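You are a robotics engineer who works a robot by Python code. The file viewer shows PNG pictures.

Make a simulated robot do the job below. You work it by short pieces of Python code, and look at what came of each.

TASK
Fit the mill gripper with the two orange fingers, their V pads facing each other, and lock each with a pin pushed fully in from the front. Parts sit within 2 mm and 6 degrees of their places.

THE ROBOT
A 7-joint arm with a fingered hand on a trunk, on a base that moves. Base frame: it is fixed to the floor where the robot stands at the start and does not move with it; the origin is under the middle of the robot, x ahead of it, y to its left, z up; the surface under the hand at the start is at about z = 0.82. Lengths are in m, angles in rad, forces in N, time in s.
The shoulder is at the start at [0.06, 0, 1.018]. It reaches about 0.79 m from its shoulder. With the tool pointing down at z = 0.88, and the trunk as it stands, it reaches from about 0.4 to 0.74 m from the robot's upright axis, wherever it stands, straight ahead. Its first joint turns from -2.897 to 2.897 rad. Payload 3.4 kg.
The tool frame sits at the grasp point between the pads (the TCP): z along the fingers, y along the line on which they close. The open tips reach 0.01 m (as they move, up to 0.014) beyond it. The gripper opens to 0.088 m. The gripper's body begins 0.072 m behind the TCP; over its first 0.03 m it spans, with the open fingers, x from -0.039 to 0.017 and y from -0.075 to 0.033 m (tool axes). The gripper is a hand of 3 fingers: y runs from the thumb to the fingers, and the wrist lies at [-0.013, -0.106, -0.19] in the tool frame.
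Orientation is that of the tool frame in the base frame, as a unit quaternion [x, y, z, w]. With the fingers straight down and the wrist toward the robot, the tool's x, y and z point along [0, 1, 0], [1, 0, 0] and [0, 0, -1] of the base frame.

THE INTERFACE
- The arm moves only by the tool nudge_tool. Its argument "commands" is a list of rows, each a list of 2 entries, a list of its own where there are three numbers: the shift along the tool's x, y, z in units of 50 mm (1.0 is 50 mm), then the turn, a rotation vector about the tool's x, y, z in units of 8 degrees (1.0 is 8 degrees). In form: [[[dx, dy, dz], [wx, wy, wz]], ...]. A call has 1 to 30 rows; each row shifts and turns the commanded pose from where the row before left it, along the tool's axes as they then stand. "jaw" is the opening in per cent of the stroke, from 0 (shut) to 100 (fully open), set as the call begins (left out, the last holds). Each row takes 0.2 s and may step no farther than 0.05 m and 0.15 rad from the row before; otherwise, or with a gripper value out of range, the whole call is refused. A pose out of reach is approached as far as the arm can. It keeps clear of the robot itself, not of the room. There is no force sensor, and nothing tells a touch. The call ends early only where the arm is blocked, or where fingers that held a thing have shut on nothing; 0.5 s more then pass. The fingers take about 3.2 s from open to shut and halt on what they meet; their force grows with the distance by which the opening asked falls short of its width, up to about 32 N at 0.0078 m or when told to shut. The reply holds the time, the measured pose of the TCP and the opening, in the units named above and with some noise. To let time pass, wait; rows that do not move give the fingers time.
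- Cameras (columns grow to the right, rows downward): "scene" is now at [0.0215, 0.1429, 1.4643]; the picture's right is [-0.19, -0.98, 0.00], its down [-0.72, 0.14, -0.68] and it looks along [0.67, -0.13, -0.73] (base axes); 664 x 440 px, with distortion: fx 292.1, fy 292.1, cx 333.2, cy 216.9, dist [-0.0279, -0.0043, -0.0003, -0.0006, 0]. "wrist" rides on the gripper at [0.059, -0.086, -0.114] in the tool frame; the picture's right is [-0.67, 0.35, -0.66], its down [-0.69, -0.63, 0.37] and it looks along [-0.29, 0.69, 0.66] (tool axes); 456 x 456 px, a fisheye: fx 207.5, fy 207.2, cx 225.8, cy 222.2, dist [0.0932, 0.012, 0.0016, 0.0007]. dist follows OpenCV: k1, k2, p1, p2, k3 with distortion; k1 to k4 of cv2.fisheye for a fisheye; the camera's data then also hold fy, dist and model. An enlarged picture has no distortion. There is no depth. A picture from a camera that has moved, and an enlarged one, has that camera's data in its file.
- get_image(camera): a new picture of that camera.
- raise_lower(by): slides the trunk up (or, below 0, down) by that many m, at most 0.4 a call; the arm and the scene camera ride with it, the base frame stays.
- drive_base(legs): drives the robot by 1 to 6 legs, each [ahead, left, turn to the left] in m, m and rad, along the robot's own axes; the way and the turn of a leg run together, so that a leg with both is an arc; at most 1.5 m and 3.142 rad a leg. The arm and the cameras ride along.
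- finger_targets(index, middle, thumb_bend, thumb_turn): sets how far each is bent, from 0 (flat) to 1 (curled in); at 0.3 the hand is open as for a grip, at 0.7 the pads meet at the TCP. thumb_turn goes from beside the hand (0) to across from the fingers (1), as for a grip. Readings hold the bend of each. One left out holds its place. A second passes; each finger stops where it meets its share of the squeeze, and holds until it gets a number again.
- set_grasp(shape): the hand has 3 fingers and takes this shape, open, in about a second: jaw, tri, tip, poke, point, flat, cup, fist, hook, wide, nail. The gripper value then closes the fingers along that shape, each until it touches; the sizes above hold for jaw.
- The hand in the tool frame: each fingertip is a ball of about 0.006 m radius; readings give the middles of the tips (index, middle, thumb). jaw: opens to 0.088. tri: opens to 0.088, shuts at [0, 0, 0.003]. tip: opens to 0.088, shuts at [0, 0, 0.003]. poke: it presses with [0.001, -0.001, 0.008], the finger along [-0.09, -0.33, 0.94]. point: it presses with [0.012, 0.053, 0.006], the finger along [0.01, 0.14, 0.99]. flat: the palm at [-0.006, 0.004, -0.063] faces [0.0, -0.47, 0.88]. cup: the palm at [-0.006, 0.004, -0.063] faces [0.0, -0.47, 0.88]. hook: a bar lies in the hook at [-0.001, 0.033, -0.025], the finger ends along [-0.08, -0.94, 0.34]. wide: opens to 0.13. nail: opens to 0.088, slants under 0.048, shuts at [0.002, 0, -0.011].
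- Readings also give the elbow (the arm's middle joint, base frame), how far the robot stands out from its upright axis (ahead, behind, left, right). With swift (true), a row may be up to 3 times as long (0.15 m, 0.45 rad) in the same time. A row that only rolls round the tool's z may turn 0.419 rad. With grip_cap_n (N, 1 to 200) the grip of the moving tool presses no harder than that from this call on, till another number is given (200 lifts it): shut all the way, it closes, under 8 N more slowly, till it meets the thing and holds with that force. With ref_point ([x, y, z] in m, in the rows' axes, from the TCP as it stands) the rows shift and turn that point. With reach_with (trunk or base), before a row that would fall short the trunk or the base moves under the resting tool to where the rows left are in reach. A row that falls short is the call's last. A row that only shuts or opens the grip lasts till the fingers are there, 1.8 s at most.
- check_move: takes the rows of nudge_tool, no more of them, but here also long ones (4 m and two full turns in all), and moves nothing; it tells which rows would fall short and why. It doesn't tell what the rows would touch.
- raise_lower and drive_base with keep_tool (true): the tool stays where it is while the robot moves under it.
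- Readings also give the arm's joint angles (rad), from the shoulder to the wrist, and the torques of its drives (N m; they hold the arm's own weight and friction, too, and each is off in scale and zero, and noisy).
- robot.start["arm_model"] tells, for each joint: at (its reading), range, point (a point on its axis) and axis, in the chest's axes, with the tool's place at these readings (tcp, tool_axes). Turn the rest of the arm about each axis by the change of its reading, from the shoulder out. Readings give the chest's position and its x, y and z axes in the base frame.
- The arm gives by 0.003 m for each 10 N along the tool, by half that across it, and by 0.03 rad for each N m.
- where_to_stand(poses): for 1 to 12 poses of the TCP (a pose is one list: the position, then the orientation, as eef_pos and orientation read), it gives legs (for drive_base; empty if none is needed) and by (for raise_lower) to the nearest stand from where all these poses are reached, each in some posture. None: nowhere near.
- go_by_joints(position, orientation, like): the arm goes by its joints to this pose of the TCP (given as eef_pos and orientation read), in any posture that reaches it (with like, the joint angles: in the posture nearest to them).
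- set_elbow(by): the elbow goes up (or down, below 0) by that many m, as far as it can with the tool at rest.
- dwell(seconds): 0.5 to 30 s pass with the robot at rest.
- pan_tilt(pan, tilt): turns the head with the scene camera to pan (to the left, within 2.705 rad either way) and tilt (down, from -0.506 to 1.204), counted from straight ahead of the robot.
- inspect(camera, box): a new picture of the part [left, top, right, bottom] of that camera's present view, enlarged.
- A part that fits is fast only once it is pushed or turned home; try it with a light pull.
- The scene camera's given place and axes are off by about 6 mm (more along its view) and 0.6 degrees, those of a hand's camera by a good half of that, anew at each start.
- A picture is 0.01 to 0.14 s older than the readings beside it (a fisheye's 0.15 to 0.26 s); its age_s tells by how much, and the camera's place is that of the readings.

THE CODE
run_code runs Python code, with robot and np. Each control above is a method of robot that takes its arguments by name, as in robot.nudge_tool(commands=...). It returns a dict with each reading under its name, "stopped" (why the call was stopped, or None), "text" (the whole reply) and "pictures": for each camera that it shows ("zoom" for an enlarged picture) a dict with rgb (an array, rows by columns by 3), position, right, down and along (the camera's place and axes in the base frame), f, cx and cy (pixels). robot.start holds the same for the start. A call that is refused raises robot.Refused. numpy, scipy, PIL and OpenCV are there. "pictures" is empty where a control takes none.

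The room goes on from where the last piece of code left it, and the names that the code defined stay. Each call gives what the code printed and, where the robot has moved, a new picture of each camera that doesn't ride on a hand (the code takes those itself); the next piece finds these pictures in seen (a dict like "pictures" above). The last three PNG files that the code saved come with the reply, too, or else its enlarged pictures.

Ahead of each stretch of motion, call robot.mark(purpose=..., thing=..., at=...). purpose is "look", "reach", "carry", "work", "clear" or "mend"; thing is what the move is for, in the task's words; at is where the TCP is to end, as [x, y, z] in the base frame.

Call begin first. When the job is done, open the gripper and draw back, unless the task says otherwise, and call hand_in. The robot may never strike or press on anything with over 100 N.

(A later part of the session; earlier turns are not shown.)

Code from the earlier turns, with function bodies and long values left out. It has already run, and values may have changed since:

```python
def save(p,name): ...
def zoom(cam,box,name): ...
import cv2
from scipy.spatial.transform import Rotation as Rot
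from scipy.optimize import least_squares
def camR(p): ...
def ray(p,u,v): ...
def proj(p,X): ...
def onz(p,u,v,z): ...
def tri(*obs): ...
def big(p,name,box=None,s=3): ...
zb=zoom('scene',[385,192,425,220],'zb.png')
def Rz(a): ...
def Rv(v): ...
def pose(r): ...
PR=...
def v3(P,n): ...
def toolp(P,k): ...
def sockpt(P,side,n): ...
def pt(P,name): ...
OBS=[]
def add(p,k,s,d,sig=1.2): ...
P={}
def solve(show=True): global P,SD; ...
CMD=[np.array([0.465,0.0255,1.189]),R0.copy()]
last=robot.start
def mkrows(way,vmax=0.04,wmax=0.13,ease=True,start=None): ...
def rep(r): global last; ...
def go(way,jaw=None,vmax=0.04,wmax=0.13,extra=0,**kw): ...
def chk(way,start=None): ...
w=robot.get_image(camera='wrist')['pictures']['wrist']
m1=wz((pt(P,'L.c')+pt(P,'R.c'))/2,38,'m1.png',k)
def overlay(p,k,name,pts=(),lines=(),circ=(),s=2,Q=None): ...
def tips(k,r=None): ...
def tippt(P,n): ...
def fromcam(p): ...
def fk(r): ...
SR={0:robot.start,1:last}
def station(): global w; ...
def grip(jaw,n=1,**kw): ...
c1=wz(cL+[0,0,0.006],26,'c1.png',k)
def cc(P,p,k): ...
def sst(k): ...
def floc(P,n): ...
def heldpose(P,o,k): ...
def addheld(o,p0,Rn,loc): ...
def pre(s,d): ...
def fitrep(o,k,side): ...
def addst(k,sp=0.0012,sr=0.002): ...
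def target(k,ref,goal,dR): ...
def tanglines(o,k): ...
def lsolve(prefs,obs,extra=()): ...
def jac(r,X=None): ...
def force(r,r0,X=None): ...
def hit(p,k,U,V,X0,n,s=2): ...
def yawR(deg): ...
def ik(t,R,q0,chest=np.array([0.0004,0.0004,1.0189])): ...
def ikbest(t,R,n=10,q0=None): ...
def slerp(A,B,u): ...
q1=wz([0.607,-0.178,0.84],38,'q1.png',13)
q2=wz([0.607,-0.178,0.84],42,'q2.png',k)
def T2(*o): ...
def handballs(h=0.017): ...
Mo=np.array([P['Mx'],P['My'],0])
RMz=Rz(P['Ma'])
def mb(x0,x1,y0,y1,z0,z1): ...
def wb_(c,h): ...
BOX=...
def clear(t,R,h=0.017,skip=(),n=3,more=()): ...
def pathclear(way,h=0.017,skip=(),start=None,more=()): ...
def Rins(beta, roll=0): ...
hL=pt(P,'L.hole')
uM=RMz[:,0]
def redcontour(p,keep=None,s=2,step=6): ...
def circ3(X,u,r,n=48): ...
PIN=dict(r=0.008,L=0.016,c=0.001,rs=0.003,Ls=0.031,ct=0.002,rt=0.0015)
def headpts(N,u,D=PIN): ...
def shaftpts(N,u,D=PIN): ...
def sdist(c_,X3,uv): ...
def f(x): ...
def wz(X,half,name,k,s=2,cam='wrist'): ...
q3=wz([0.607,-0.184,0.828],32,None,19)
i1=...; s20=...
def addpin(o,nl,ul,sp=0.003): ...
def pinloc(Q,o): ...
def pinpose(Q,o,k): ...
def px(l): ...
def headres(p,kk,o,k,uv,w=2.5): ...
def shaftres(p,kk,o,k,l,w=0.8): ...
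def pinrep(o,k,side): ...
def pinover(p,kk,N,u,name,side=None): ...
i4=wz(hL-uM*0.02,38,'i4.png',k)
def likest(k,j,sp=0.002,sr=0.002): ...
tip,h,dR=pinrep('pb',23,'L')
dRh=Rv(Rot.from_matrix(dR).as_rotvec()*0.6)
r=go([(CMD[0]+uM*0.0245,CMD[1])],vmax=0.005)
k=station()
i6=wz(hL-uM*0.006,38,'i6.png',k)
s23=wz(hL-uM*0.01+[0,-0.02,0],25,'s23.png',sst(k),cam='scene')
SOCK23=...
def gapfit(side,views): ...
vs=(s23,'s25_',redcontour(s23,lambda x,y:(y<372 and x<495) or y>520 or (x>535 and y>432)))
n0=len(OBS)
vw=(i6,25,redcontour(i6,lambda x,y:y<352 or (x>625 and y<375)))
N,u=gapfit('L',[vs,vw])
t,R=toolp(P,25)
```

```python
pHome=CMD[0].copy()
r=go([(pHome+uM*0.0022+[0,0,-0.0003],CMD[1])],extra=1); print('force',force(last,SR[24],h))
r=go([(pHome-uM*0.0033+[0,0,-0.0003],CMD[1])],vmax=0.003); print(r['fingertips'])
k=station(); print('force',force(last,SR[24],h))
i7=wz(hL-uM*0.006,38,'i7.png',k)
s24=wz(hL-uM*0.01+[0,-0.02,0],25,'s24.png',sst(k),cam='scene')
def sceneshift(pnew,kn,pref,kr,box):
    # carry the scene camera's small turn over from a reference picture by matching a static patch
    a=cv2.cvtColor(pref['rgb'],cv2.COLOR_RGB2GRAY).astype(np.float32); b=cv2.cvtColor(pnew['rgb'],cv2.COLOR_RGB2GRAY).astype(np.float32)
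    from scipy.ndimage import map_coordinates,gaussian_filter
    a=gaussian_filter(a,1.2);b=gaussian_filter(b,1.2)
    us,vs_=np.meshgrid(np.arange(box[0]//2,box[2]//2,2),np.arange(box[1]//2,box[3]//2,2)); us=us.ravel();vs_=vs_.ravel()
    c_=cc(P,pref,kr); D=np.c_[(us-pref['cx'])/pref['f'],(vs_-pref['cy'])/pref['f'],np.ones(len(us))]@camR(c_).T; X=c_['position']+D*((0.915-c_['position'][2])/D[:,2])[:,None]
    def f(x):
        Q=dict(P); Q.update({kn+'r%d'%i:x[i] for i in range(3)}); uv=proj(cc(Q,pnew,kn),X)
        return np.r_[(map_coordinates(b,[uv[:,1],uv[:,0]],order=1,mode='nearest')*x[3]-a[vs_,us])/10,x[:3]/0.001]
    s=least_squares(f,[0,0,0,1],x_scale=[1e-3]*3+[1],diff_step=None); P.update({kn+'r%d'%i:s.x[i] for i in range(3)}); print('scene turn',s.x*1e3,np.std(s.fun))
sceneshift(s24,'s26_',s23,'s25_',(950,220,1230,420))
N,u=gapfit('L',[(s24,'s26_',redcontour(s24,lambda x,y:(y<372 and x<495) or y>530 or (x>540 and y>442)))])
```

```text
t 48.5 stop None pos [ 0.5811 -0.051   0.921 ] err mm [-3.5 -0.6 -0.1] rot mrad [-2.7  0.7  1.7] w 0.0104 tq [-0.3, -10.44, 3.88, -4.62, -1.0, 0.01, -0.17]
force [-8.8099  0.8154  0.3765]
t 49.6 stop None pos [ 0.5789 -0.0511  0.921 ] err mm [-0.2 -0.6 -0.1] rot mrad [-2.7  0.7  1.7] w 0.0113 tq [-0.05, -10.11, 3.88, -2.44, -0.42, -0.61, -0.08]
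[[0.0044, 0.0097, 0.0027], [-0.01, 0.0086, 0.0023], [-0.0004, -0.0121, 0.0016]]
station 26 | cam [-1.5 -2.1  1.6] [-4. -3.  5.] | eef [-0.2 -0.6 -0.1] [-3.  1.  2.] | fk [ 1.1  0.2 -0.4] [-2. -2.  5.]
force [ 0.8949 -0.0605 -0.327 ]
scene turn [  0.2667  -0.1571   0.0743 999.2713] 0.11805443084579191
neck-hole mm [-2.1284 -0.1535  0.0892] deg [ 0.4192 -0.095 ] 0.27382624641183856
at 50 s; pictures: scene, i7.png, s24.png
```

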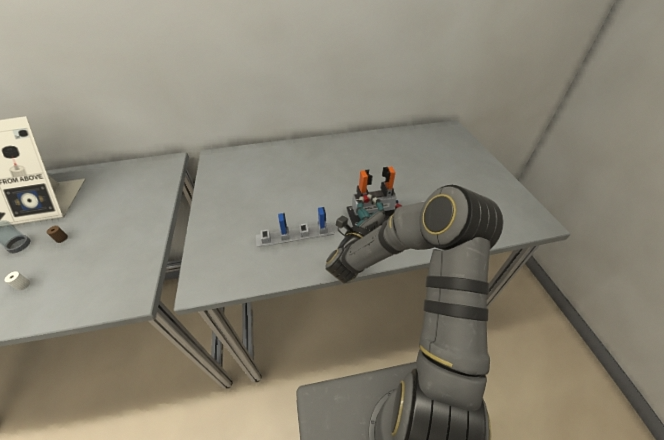

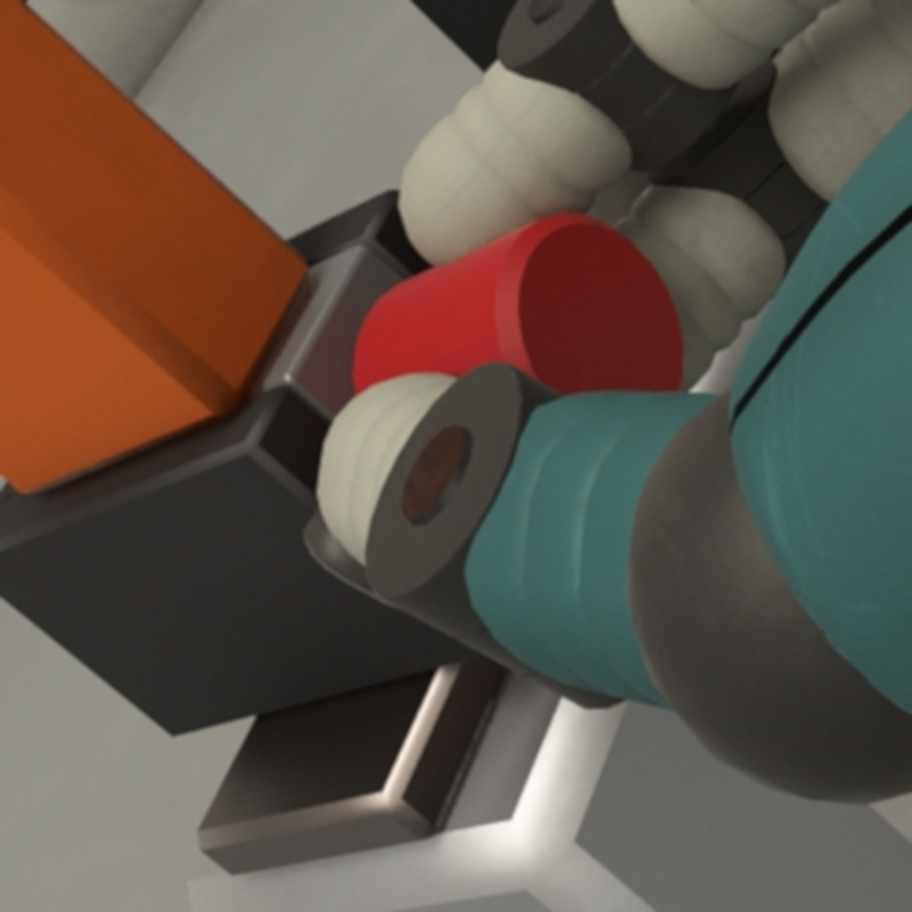

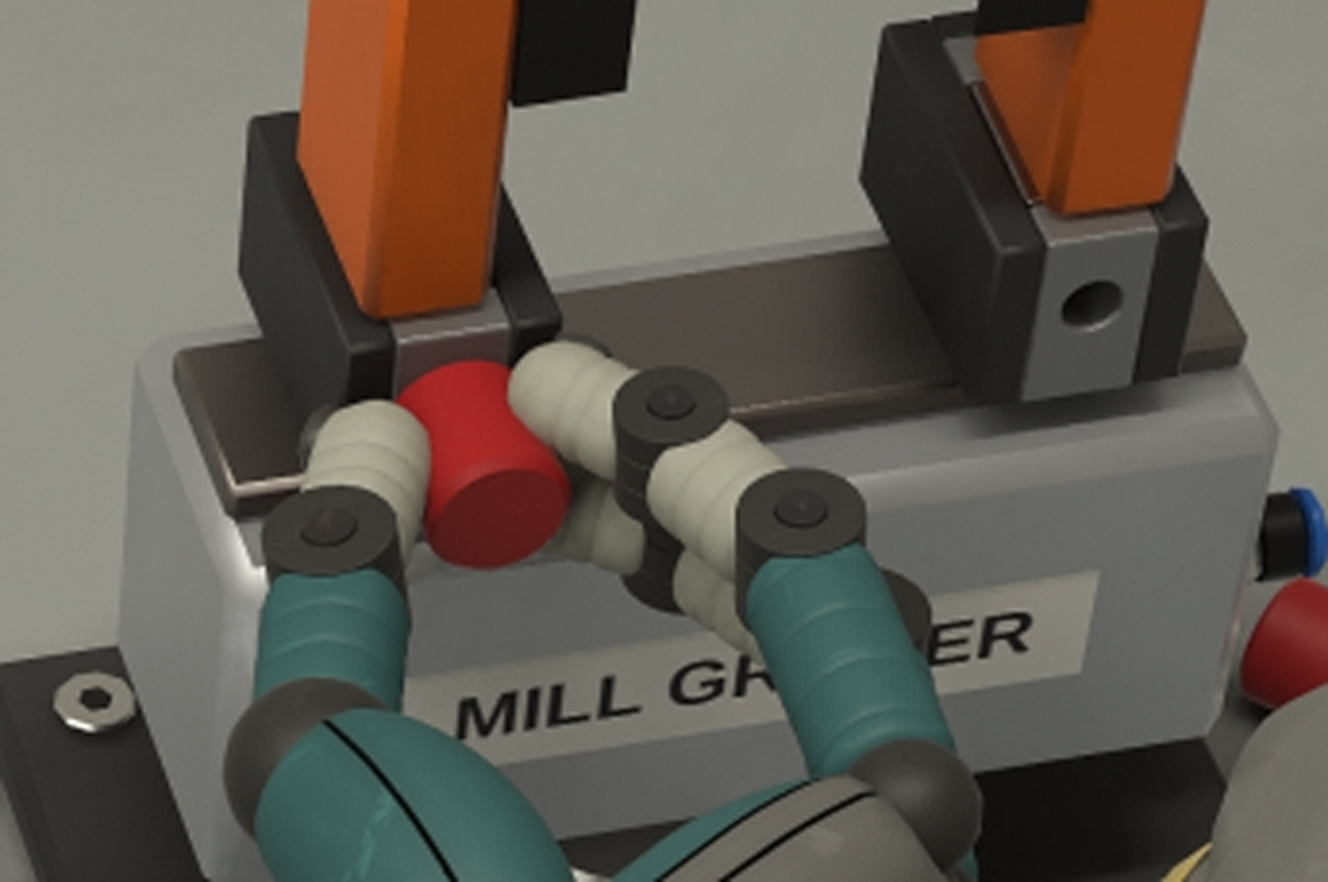

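```python
r=go([(pHome+uM*0.007+[0,0,-0.0003],CMD[1])],vmax=0.004,extra=1); print(r['fingertips'])
k=station(); print('force',force(last,SR[24],h))
i8=wz(hL-uM*0.006,38,'i8.png',k)
s25=wz(hL-uM*0.01+[0,-0.02,0],25,'s25.png',sst(k),cam='scene')
sceneshift(s25,'s27_',s23,'s25_',(950,220,1230,420))
N,u=gapfit('L',[(s25,'s27_',redcontour(s25,lambda x,y:(y<365 and x<485) or y>520 or (x>535 and y>432)))])
```

```text
t 51.0 stop None pos [ 0.5811 -0.0509  0.9209] err mm [-8.3 -0.7 -0.2] rot mrad [-4.1  0.7 -8.2] w 0.0116 tq [-2.12, -11.48, 6.02, -6.15, -2.42, 1.05, -0.27]
[[0.0055, 0.0083, 0.002], [-0.01, 0.0078, 0.0019], [-0.0004, -0.0121, 0.0016]]
station 27 | cam [-8.6 -3.   2.7] [-3. -2. -6.] | eef [-8.3 -0.7 -0.2] [-4.  1. -8.] | fk [-7.5 -1.6  0.1] [-4.  1. -7.]
force [-19.0447  -2.4886   0.3587]
scene turn [   0.3884   -0.2081   -0.2894 1001.2082] 0.11018997756800299
neck-hole mm [ 0.2535 -0.0683  0.0967] deg [ 0.4125 -0.0144] 0.7506445516961824
at 51 s; pictures: scene, i8.png, s25.png
```

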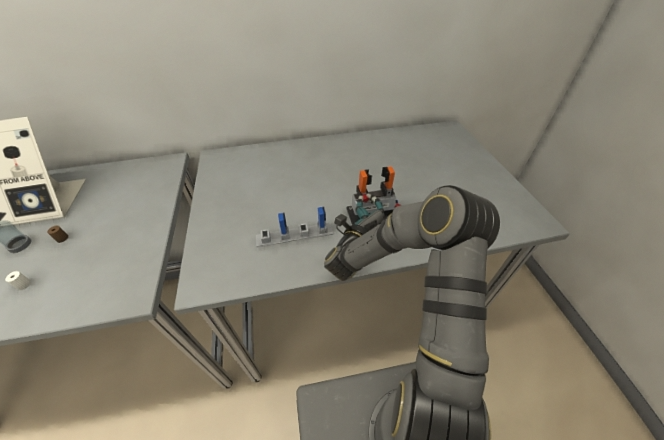

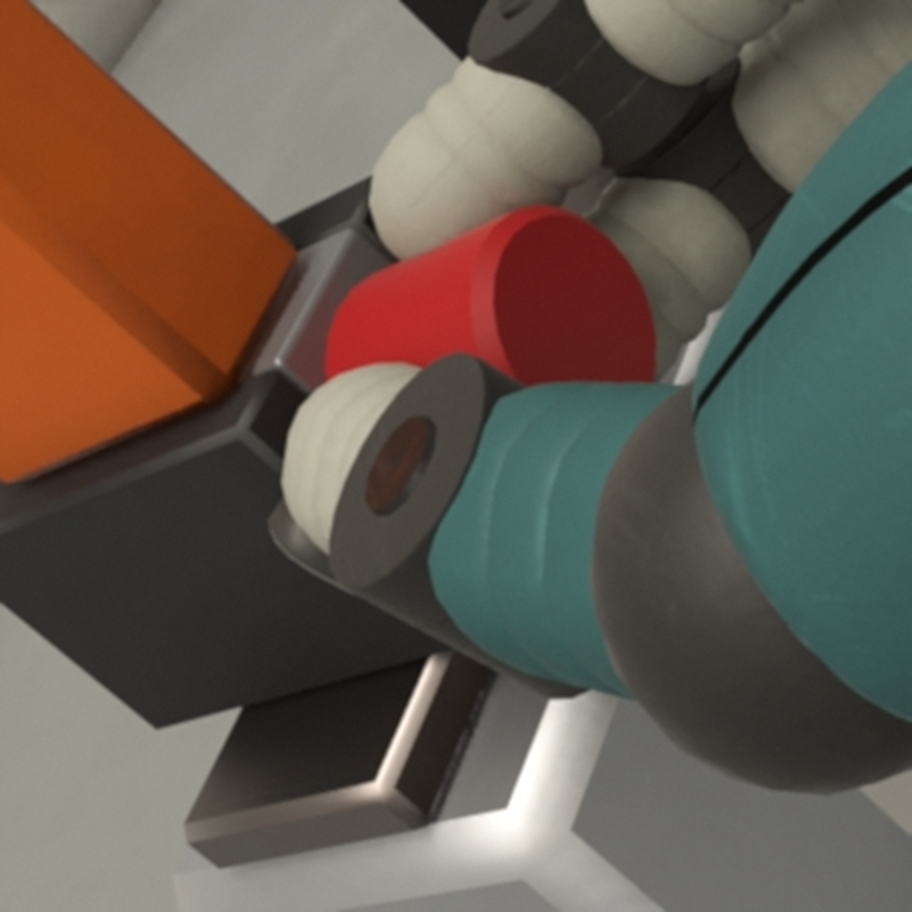

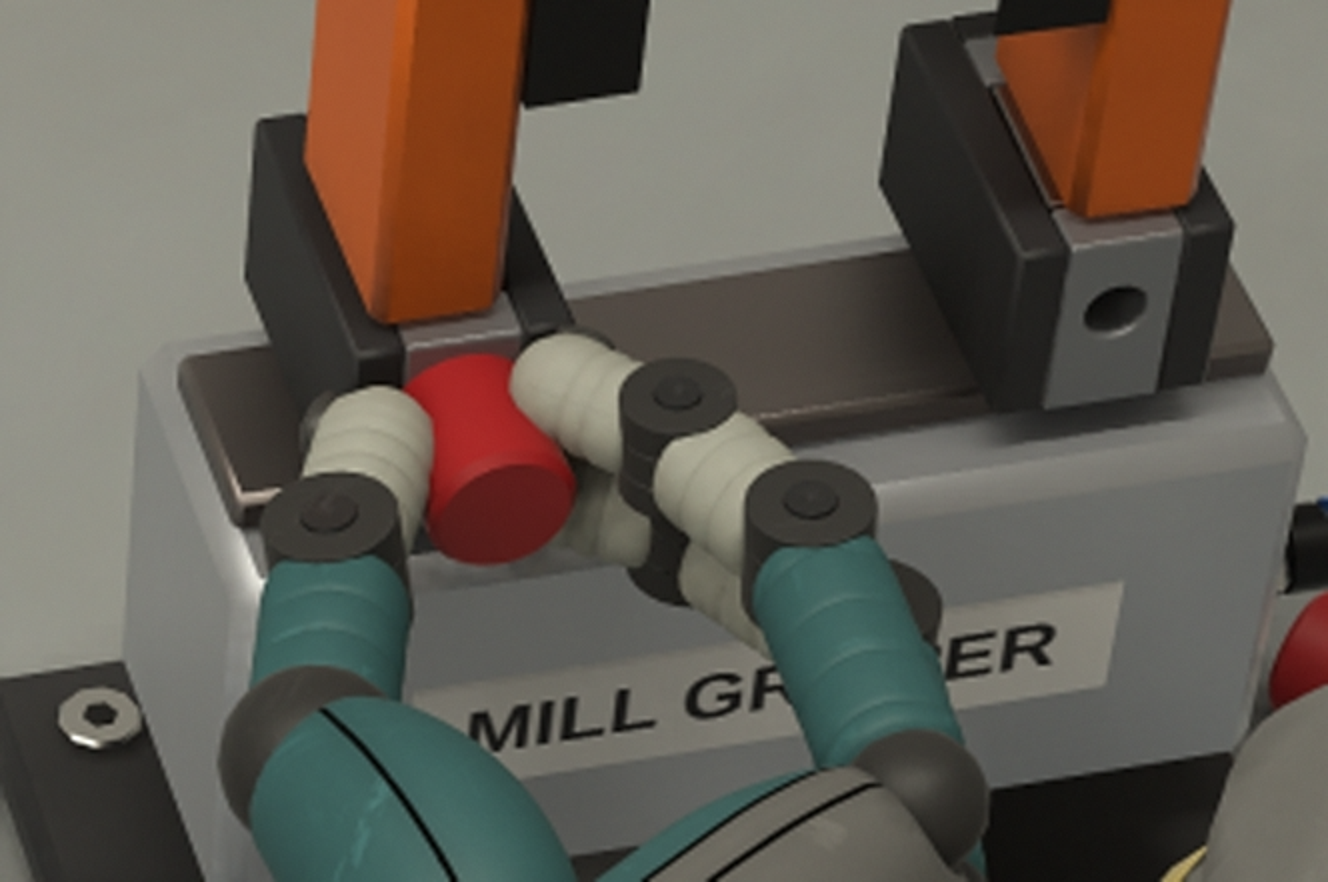

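```python
robot.mark(purpose='work',thing='press the left pin fully home',at=(hL-uM*0.024).tolist())
r=go([(pHome+uM*0.0005+[0,0,-0.0003],CMD[1])])
r=go([(pHome-uM*0.0012+[0,0,-0.0003],CMD[1])],jaw=32,extra=3)
if r['gripper_width']>0.022:
    r=go([(pHome-uM*0.034+[0,0,-0.002],CMD[1])],vmax=0.02)
    r=robot.set_grasp(shape='poke'); rep(r); print(r['fingertips'],r['bend'])
k=station(); likest(k,25)
i9=wz(hL-uM*0.016,45,'i9.png',k)
s26=wz(hL-uM*0.01+[0,-0.02,0],25,'s26.png',sst(k),cam='scene')
sceneshift(s26,'s28_',s23,'s25_',(950,220,1230,420))
N,u=gapfit('L',[(s26,'s28_',redcontour(s26))])
```

```text
t 51.6 stop None pos [ 0.5806 -0.0505  0.9205] err mm [-2.3 -0.1 -0.6] rot mrad [-2.7  0.7 -4. ] w 0.0105 tq [-0.93, -11.51, 5.29, -3.9, -1.43, -0.12, -0.12]
t 53.0 stop None pos [ 0.5818 -0.0508  0.9201] err mm [ 0.6 -0.3 -1. ] rot mrad [-2.7  3.5 -1.1] w 0.0305 tq [-0.05, -10.46, 3.94, -2.31, -0.43, -0.57, -0.07]
t 54.0 stop None pos [ 0.5503 -0.0532  0.919 ] err mm [ 1.9 -1.9 -0.4] rot mrad [-4.1  3.5  0.3] w 0.0301 tq [-0.57, -9.47, 4.05, -1.88, -0.31, -0.67, -0.05]
t 55.6 stop None pos [ 0.5494 -0.0512  0.9187] err mm [ 1.   0.1 -0.7] rot mrad [-4.1  0.7  0.3] w 0.0001 tq [-0.03, -9.49, 3.73, -1.96, -0.41, -0.52, -0.09]
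[[0.001, 0.0037, 0.0035], [-0.0079, -0.004, -0.0373], [0.0106, 0.0012, -0.0324]] [0.68, 0.91, 1.0, 0.92]
station 28 | cam [-1.3 -3.2  1.8] [-6.  0. -0.] | eef [ 1.   0.1 -0.7] [-4.  1.  0.] | fk [ 2.2 -0.9 -2. ] [-3.  1.  0.]
scene turn [ -0.0099  -0.0683   0.3207 985.8357] 0.17258349828898806
neck-hole mm [-0.4682  0.6174  0.028 ] deg [-0.6599  0.6477] 0.7139397082928083
at 56 s; pictures: scene, i9.png, s26.png
```

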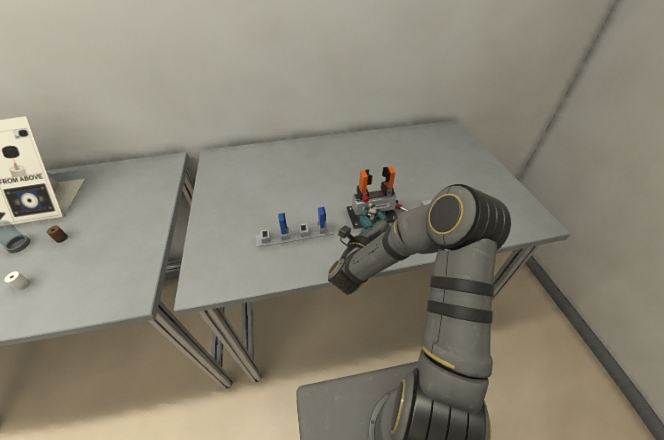

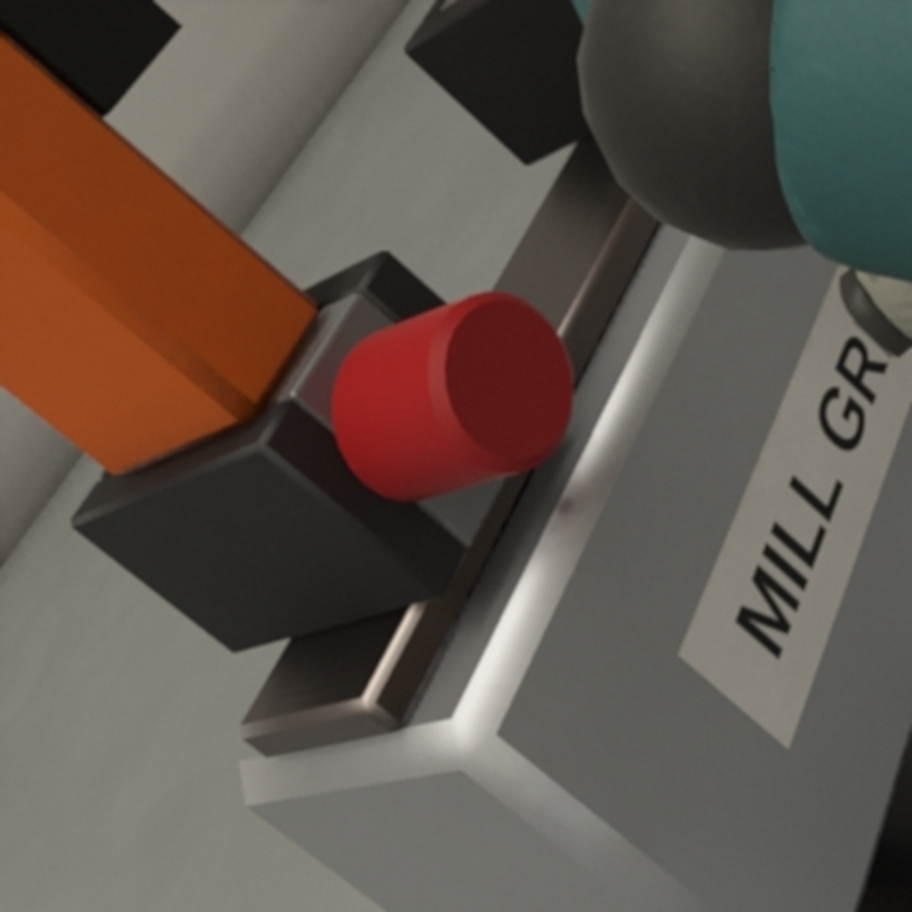

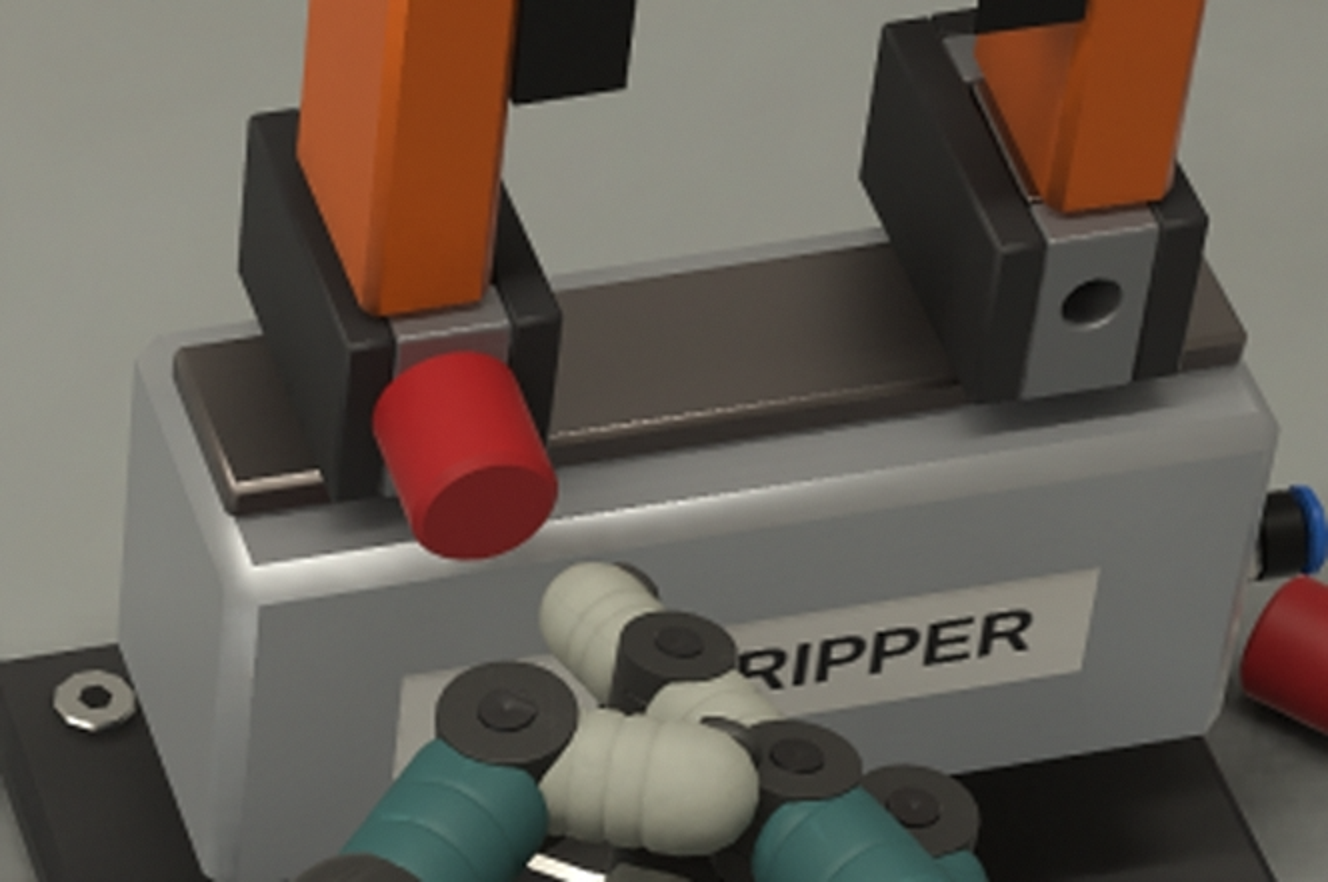

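```python
lat=RMz@[0,0.0068,-0.003]
r=go([(pHome-uM*0.026+lat,CMD[1]),(pHome-uM*0.0142+lat,CMD[1])],vmax=0.006,extra=1); print(r['fingertips'])
k=station(); likest(k,25); print('force',force(last,SR[24],h))
s27=wz(hL-uM*0.01+[0,-0.02,0],25,'s27.png',sst(k),cam='scene')
i10=wz(hL-uM*0.008,38,'i10.png',k)
sceneshift(s27,'s29_',s23,'s25_',(950,220,1230,420))
N,u=gapfit('L',[(s27,'s29_',redcontour(s27,lambda x,y:y<455 or x<425))])
```

```text
t 57.2 stop None pos [ 0.5651 -0.0464  0.9183] err mm [-2.9 -2.4 -0.1] rot mrad [-2.7  3.5 -1.1] w 0.0001 tq [-0.69, -10.75, 4.76, -3.66, -1.08, -0.22, -0.13]
[[0.0024, -0.0007, 0.0019], [-0.0084, -0.0028, -0.0408], [0.0046, -0.0032, -0.035]]
station 29 | cam [-2.8 -2.9  1.4] [-4.  1. -0.] | eef [-2.9 -2.4 -0.1] [-3.  4. -1.] | fk [-0.8 -0.5 -0.4] [-2.  1. -0.]
force [-4.6363 -0.9204 -0.6528]
scene turn [  0.0784  -0.1045   0.2504 990.5797] 0.1698606877434329
neck-hole mm [ 1.0362  0.4042 -0.089 ] deg [-0.0327 -0.2918] 0.8489120667057578
at 57 s; pictures: scene, s27.png, i10.png
```

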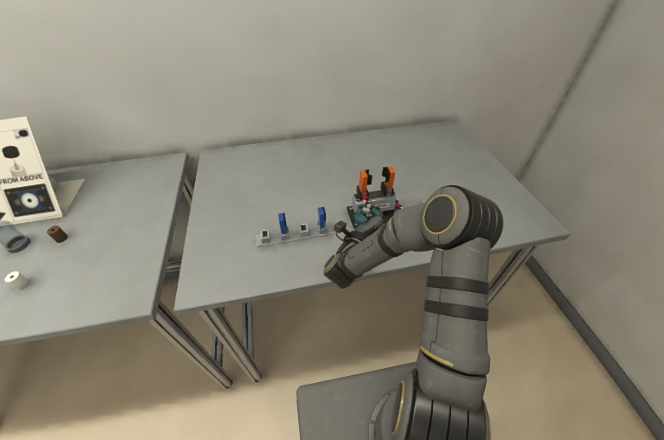

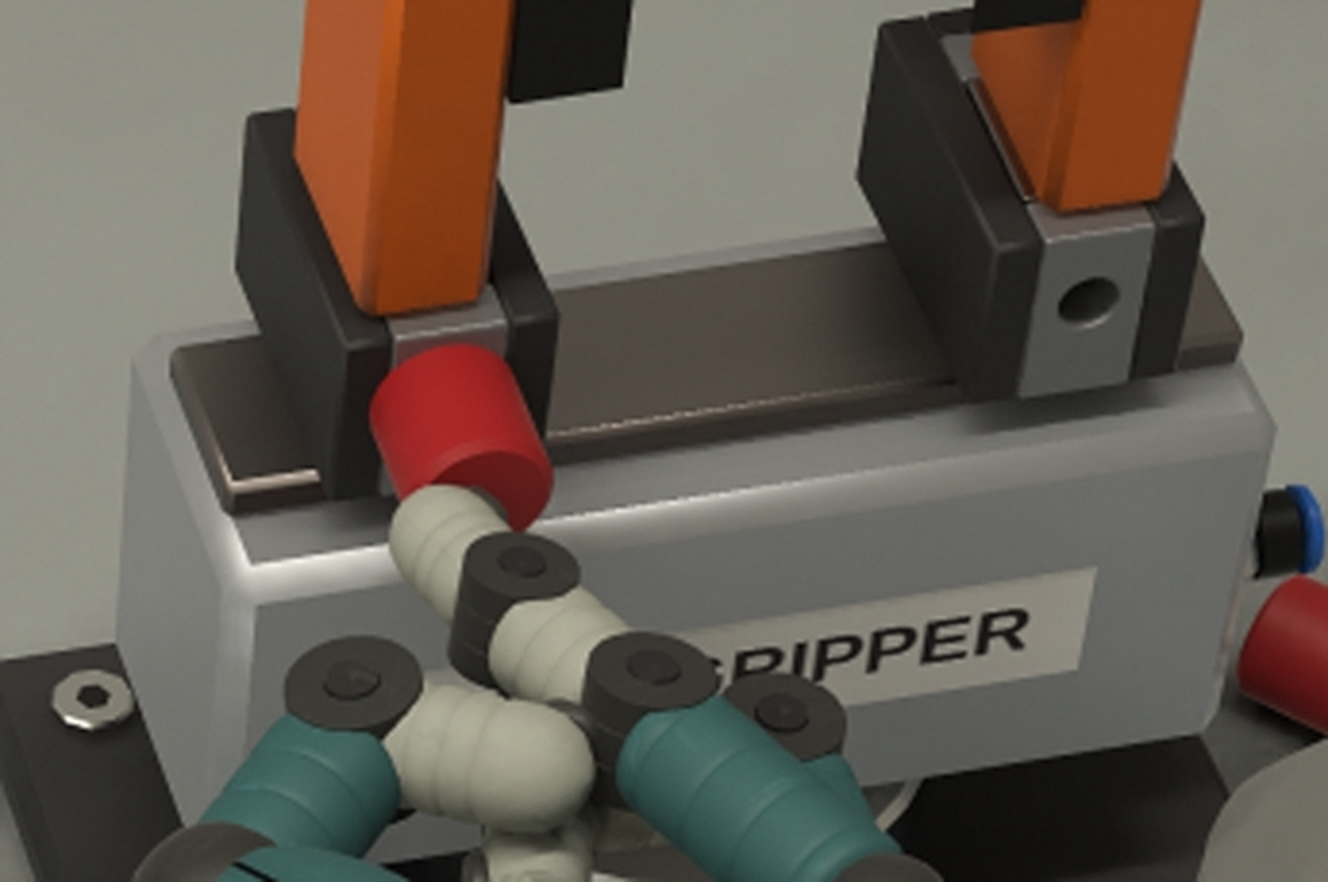

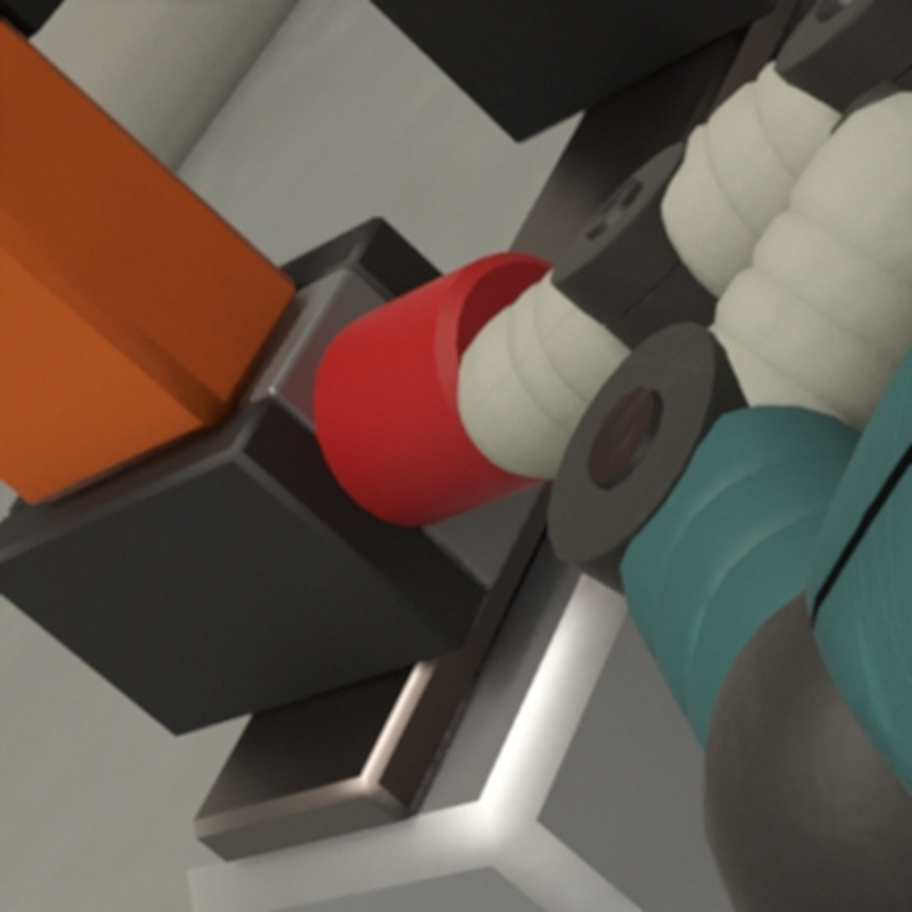

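```python
views=[(cc(P,zb,'s'),redcontour(zb,lambda x,y:y>366)),(cc(P,q1,13),redcontour(q1,lambda x,y:x>415 or y>345)),(cc(P,q2,18),redcontour(q2,lambda x,y:x>402 or y>372)),(cc(P,q3,19),redcontour(q3))]
tipobs=px([(799,605),(513,602),(499,612),(747,516)])
def f(x):
    u=np.array([np.cos(x[3]),np.sin(x[3]),0]); X=headpts(x[:3],u); out=[]
    for i,(c_,uv) in enumerate(views):
        d=x[4+2*i:6+2*i]; out+=[sdist(c_,X,uv+d)/3,proj(c_,x[:3]+u*PIN['Ls'])[0]-tipobs[i]-d,d/(2 if i<3 else 6)]
    return np.concatenate(out)
s=least_squares(f,np.r_[0.6155,-0.1776,0.8277,-2.456,np.zeros(8)],x_scale=np.r_[[1e-3]*3,0.02,[1]*8],loss='soft_l1'); print(s.x,np.std(s.fun))
N1=s.x[:3].copy(); u1=np.array([np.cos(s.x[3]),np.sin(s.x[3]),0]); ZT=N1[2]-0.008
BOX['pinL']=mb(-0.0165,0,0.028,0.044,0.910,0.926)
def Rpin(u,beta):
    # pinch across a level pin pointing along u; beta>0 leans the hand back over the head
    z=np.array([0,0,-1.]); x=-u; return np.array([x,np.cross(z,x),z]).T@Rv([0,-np.radians(beta),0])
print(Rpin(uM,45))
for s_ in (0.010,0.014,0.018):
    for b in (-10,-15,-20,-25,-30,-35):
        R=Rpin(u1,b); t=N1+u1*s_-R@[0,0,0.003]
        print(s_,b,[(float(a),b_,c_) for a,b_,c_ in clear(t,R,0.015,skip=('table',))])
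```

```text
[ 0.616  -0.1782  0.8248 -2.4081 -0.4936  9.4515 -0.3944  2.4698  0.7973  1.5822  3.1923  1.8835] 1.0734067822840372
[[-0.7069 -0.0265  0.7069]
 [-0.0187  0.9996  0.0187]
 [-0.7071  0.     -0.7071]]
0.01 -10 [(2.2, 'fR', 'cam'), (3.9, 'fit', 'thmeta'), (9.2, 'block', 'mid')]
0.01 -15 [(5.8, 'block', 'mid'), (7.4, 'fR', 'cam'), (7.8, 'fit', 'thmeta')]
0.01 -20 [(2.7, 'block', 'mid'), (10.0, 'plate', 'thtip'), (11.5, 'fit', 'thmeta')]
0.01 -25 [(-0.0, 'block', 'mid'), (10.4, 'plate', 'thtip'), (15.0, 'fit', 'th')]
0.01 -30 [(-3.6, 'block', 'mid'), (10.8, 'plate', 'nail'), (17.7, 'fit', 'th')]
0.01 -35 [(-7.1, 'block', 'mid'), (10.6, 'plate', 'nail'), (20.4, 'fit', 'th')]
0.014 -10 [(3.5, 'fR', 'cam'), (5.6, 'block', 'mid'), (7.9, 'fit', 'thmeta')]
0.014 -15 [(2.2, 'block', 'mid'), (10.0, 'fR', 'cam'), (11.7, 'fit', 'thmeta')]
0.014 -20 [(-0.8, 'block', 'mid'), (12.6, 'plate', 'thtip'), (15.5, 'fit', 'thmeta')]
0.014 -25 [(-3.0, 'block', 'mid'), (13.0, 'plate', 'thtip'), (18.6, 'fit', 'th')]
0.014 -30 [(-4.9, 'block', 'mid'), (13.3, 'plate', 'thtip'), (21.3, 'fit', 'th')]
0.014 -35 [(-8.4, 'block', 'mid'), (13.2, 'plate', 'nail'), (24.0, 'body', 'thtip')]
0.018 -10 [(2.3, 'block', 'mid'), (5.4, 'fR', 'cam'), (11.9, 'fit', 'thmeta')]
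0.018 -15 [(-0.9, 'block', 'mid'), (12.8, 'fR', 'cam'), (14.6, 'plate', 'thtip')]
0.018 -20 [(-3.6, 'block', 'mid'), (15.1, 'plate', 'thtip'), (19.5, 'fit', 'thmeta')]
0.018 -25 [(-5.6, 'block', 'mid'), (15.5, 'plate', 'thtip'), (22.3, 'fit', 'th')]
0.018 -30 [(-7.2, 'block', 'mid'), (15.9, 'plate', 'thtip'), (24.9, 'fit', 'th')]
0.018 -35 [(-8.7, 'block', 'mid'), (15.8, 'plate', 'nail'), (27.1, 'body', 'thtip')]
at 57 s; pictures: none, as the robot has not moved
```

```python
N1=np.array([0.6156,-0.1777,0.828]); u1=np.array([0.5918,-0.1972,0.828])-N1; u1/=np.linalg.norm(u1); print(u1)
best=[]
for s_ in (0.008,0.010,0.013):
  for b in (-5,-10,-15,-20,-25):
    for ph in (-6,-3,0,3,6):
      for ps in (-10,0,8,15):
        R=Rz(np.radians(ps))@Rv(u1*np.radians(ph))@Rpin(u1,b); t=N1+u1*s_-R@[0,0,0.003]
        c_=clear(t,R,0.015,skip=('table',)); best.append((float(c_[0][0]),s_,b,ph,ps,[(float(a),b_,d) for a,b_,d in c_]))
best.sort(reverse=True)
for ps in (0,8,15):
    for x in [x for x in best if x[4]==ps][:3]+[x for x in best if x[4]==ps and x[3]==0][:1]: print(x)
R1=Rz(np.radians(8))@Rpin(u1,-15); g1=N1+u1*0.010-R1@[0,0,0.003]
p0,Rc=CMD[0].copy(),CMD[1].copy()
way3=[(p0-uM*0.025,Rc),([0.53,-0.10,0.925],slerp(Rc,R1,0.4)),(g1+[-0.035,-0.022,0.07],R1)]
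pathclear(way3+[(g1+[-0.008,-0.006,0.03],R1),(g1,R1)],0.015,skip=('table',)); print(clear(way3[-1][0],R1,0.05))
chk(way3+[(g1,R1)])
q=np.array(last['joint angles'])
hR=pt(P,'R.hole')
for t,R in way3+[(g1,R1),(np.array([0.51,-0.16,0.831]),Rpin(uM,-15)),(np.array([0.49,-0.16,0.831]),Rpin(uM,45)),(hR-uM*0.06,Rpin(uM,45)),(hR-uM*0.01,Rpin(uM,45))]: q,e=ik(np.array(t),R,q); print('   ',np.round(q,2),round(e,2))
```

```text
[-0.7735 -0.6338  0.    ]
(7.6, 0.01, -15, 6, 0, [(7.6, 'fit', 'thmeta'), (7.9, 'plate', 'thtip'), (9.2, 'block', 'mid')])
(7.2, 0.008, -20, 6, 0, [(7.2, 'plate', 'thtip'), (8.2, 'block', 'mid'), (9.1, 'fit', 'th')])
(7.0, 0.01, -15, 3, 0, [(7.0, 'fit', 'thmeta'), (8.2, 'block', 'mid'), (8.6, 'plate', 'thtip')])
(5.0, 0.008, -20, 0, 0, [(5.0, 'block', 'mid'), (7.9, 'fit', 'th'), (8.5, 'plate', 'thtip')])
(11.0, 0.013, -10, 6, 8, [(11.0, 'fit', 'thmeta'), (11.2, 'block', 'mid'), (11.2, 'plate', 'thtip')])
(10.3, 0.013, -10, 3, 8, [(10.3, 'fit', 'thmeta'), (10.7, 'block', 'mid'), (11.8, 'plate', 'thtip')])
(10.1, 0.01, -15, 3, 8, [(10.1, 'block', 'mid'), (10.5, 'plate', 'thtip'), (11.0, 'fit', 'thmeta')])
(9.7, 0.013, -10, 0, 8, [(9.7, 'fit', 'thmeta'), (10.1, 'block', 'mid'), (11.1, 'fR', 'cam')])
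(13.6, 0.013, -10, 3, 15, [(13.6, 'plate', 'thtip'), (13.7, 'fit', 'thmeta'), (13.9, 'block', 'mid')])
(13.1, 0.013, -10, 6, 15, [(13.1, 'plate', 'thtip'), (14.0, 'block', 'mid'), (14.5, 'fit', 'thmeta')])
(13.1, 0.013, -10, 0, 15, [(13.1, 'fit', 'thmeta'), (13.3, 'block', 'mid'), (14.2, 'plate', 'thtip')])
(13.1, 0.013, -10, 0, 15, [(13.1, 'fit', 'thmeta'), (13.3, 'block', 'mid'), (14.2, 'plate', 'thtip')])
   [(-1.5, 'pinL', 'idxtip'), (11.0, 'body', 'midtip'), (14.7, 'sL', 'idxtip')]
   [(23.3, 'pinL', 'idxtip'), (34.6, 'body', 'midtip'), (39.7, 'sL', 'idxtip')]
   [(27.0, 'body', 'idxtip'), (33.4, 'sR', 'idxtip'), (36.3, 'block', 'midtip')]
   [(15.0, 'block', 'mid'), (16.0, 'fit', 'thtip'), (23.9, 'fR', 'cam')]
   [(9.2, 'block', 'mid'), (10.5, 'fit', 'thmeta'), (11.2, 'plate', 'thtip')]
[(np.float64(34.4), 'block', 'midtip'), (np.float64(51.9), 'body', 'thtip'), (np.float64(59.3), 'fit', 'thtip')]
every row is in reach
fingertips at the last pose, as now bent (base frame): [[0.609, -0.183, 0.829], [0.593, -0.197, 0.867], [0.603, -0.187, 0.865]]
    [ 0.51  0.88  0.7   2.22  0.54 -1.71  1.04] 0.0
    [ 0.75  0.35  0.59  2.4   0.38 -0.88  0.77] 0.0
    [ 0.54  0.51  0.13  1.67 -0.17  0.28  0.53] 0.0
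    [ 0.34  0.73 -0.02  1.56 -0.18  0.16  0.65] 0.0
    [ 0.52  1.46  0.36  0.24  0.13  1.94 -1.88] 0.13
    [ 1.58  1.14  1.11  1.8   0.02  0.7  -2.7 ] 0.0
    [ 1.47  0.96  1.23  1.74  0.1   0.73 -2.51] 0.0
    [ 1.27  1.03  1.15  1.51  0.07  0.77 -2.45] 0.0
at 57 s; pictures: scene
```

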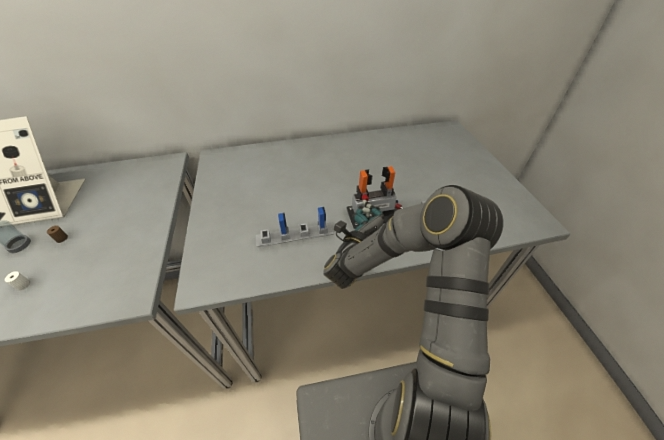

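```python
R1=Rz(np.radians(8))@Rv(u1*np.radians(1))@Rpin(u1,-11); g1=N1+u1*0.012-R1@[0,0,0.003]
way3=[(p0-uM*0.025,Rc),([0.53,-0.10,0.925],slerp(Rc,R1,0.4)),(g1+[-0.03,-0.018,0.06],R1)]
print(clear(way3[-1][0],R1,0.05))
robot.mark(purpose='reach',thing='pin lying on the table',at=g1.tolist())
r=go(way3,wmax=0.14)
r=robot.set_grasp(shape='tip'); rep(r); print(r['fingertips'],r['bend'],r['joint angles'])
k=station(); big(w,'w.png',s=2); addst(k,0.002,0.003)
q4=wz(N1+u1*0.008,40,'q4.png',k)
s28=wz(hL-uM*0.01+[0,-0.02,0],25,'s28.png',sst(k),cam='scene')
```

```text
[(np.float64(26.0), 'block', 'midtip'), (np.float64(47.5), 'body', 'thtip'), (np.float64(50.0), 'fR', 'cam')]
t 60.7 stop None pos [ 0.5759 -0.2037  0.8889] err mm [ 0. -0. -2.] rot mrad [0.6 0.8 1.7] w 0.0001 tq [-0.21, -10.27, -1.37, -4.41, 0.03, -0.47, -0.02]
t 61.6 stop None pos [ 0.5758 -0.2036  0.8887] err mm [-0.1  0.1 -2.2] rot mrad [-1.4 -0.1  3.3] w 0.081 tq [-0.08, -10.76, -1.21, -4.71, 0.08, -0.42, -0.04]
[[0.0001, 0.0478, 0.0013], [-0.0084, -0.0028, -0.0408], [0.0007, -0.0478, 0.0013]] [0.31, 0.93, 0.35, 0.98] [-0.061, 0.611, -0.583, 1.656, 0.691, 0.323, -0.103]
station 30 | cam [ 1.6 -0.2 -0.1] [0. 0. 4.] | eef [-0.1  0.1 -2.2] [-1. -0.  3.] | fk [ 0.1 -2.2 -1.8] [-2. -0.  1.]
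at 62 s; pictures: scene, w.png, q4.png, s28.png
```

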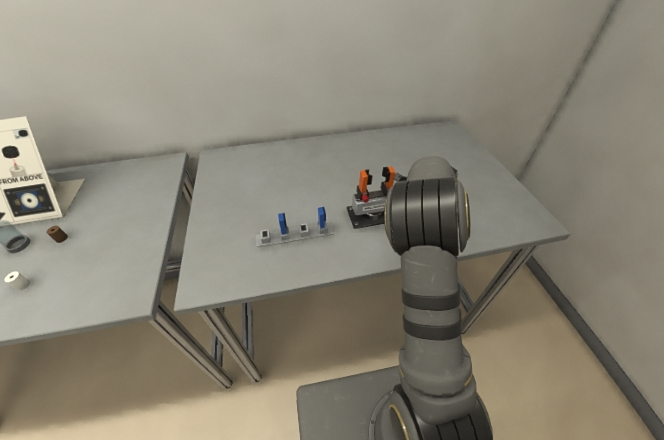

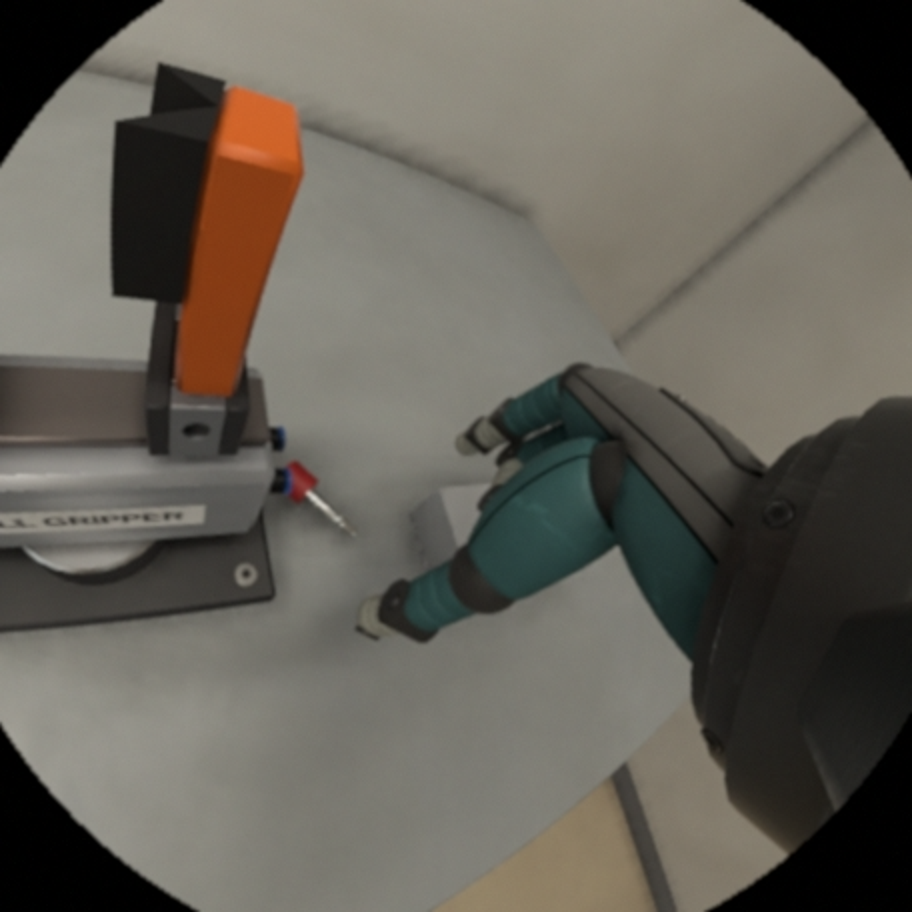

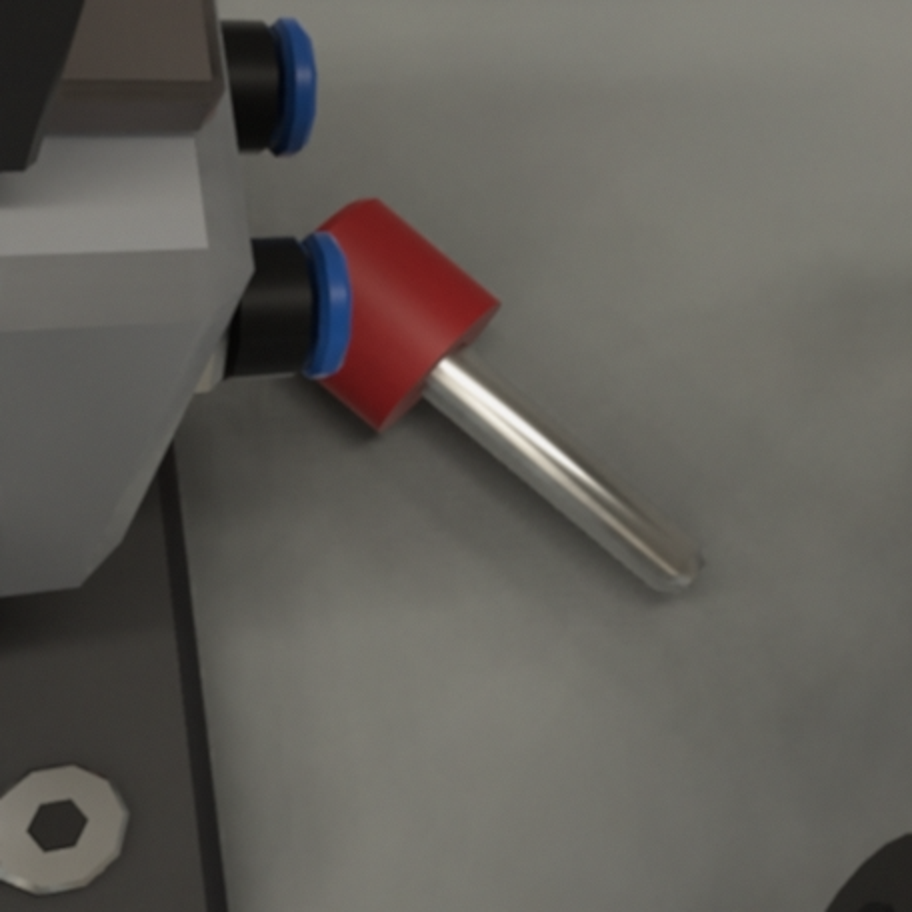

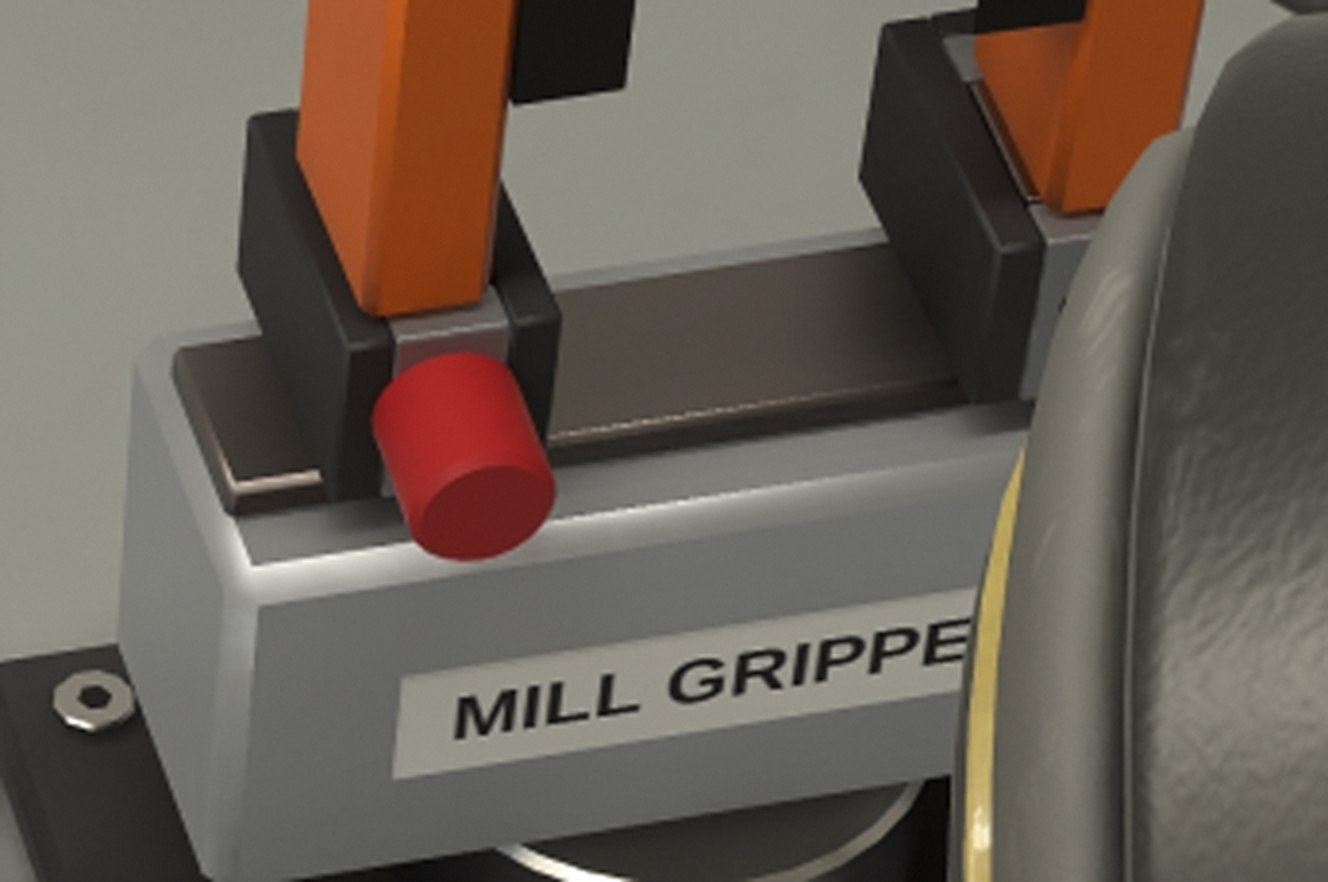

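```python
q5=wz(pt(P,'R.hole'),32,'q5.png',30)
q6=wz(v3(P,'Fbd'),25,'q6.png',30)
```

```text
at 62 s; pictures: q5.png, q6.png
```

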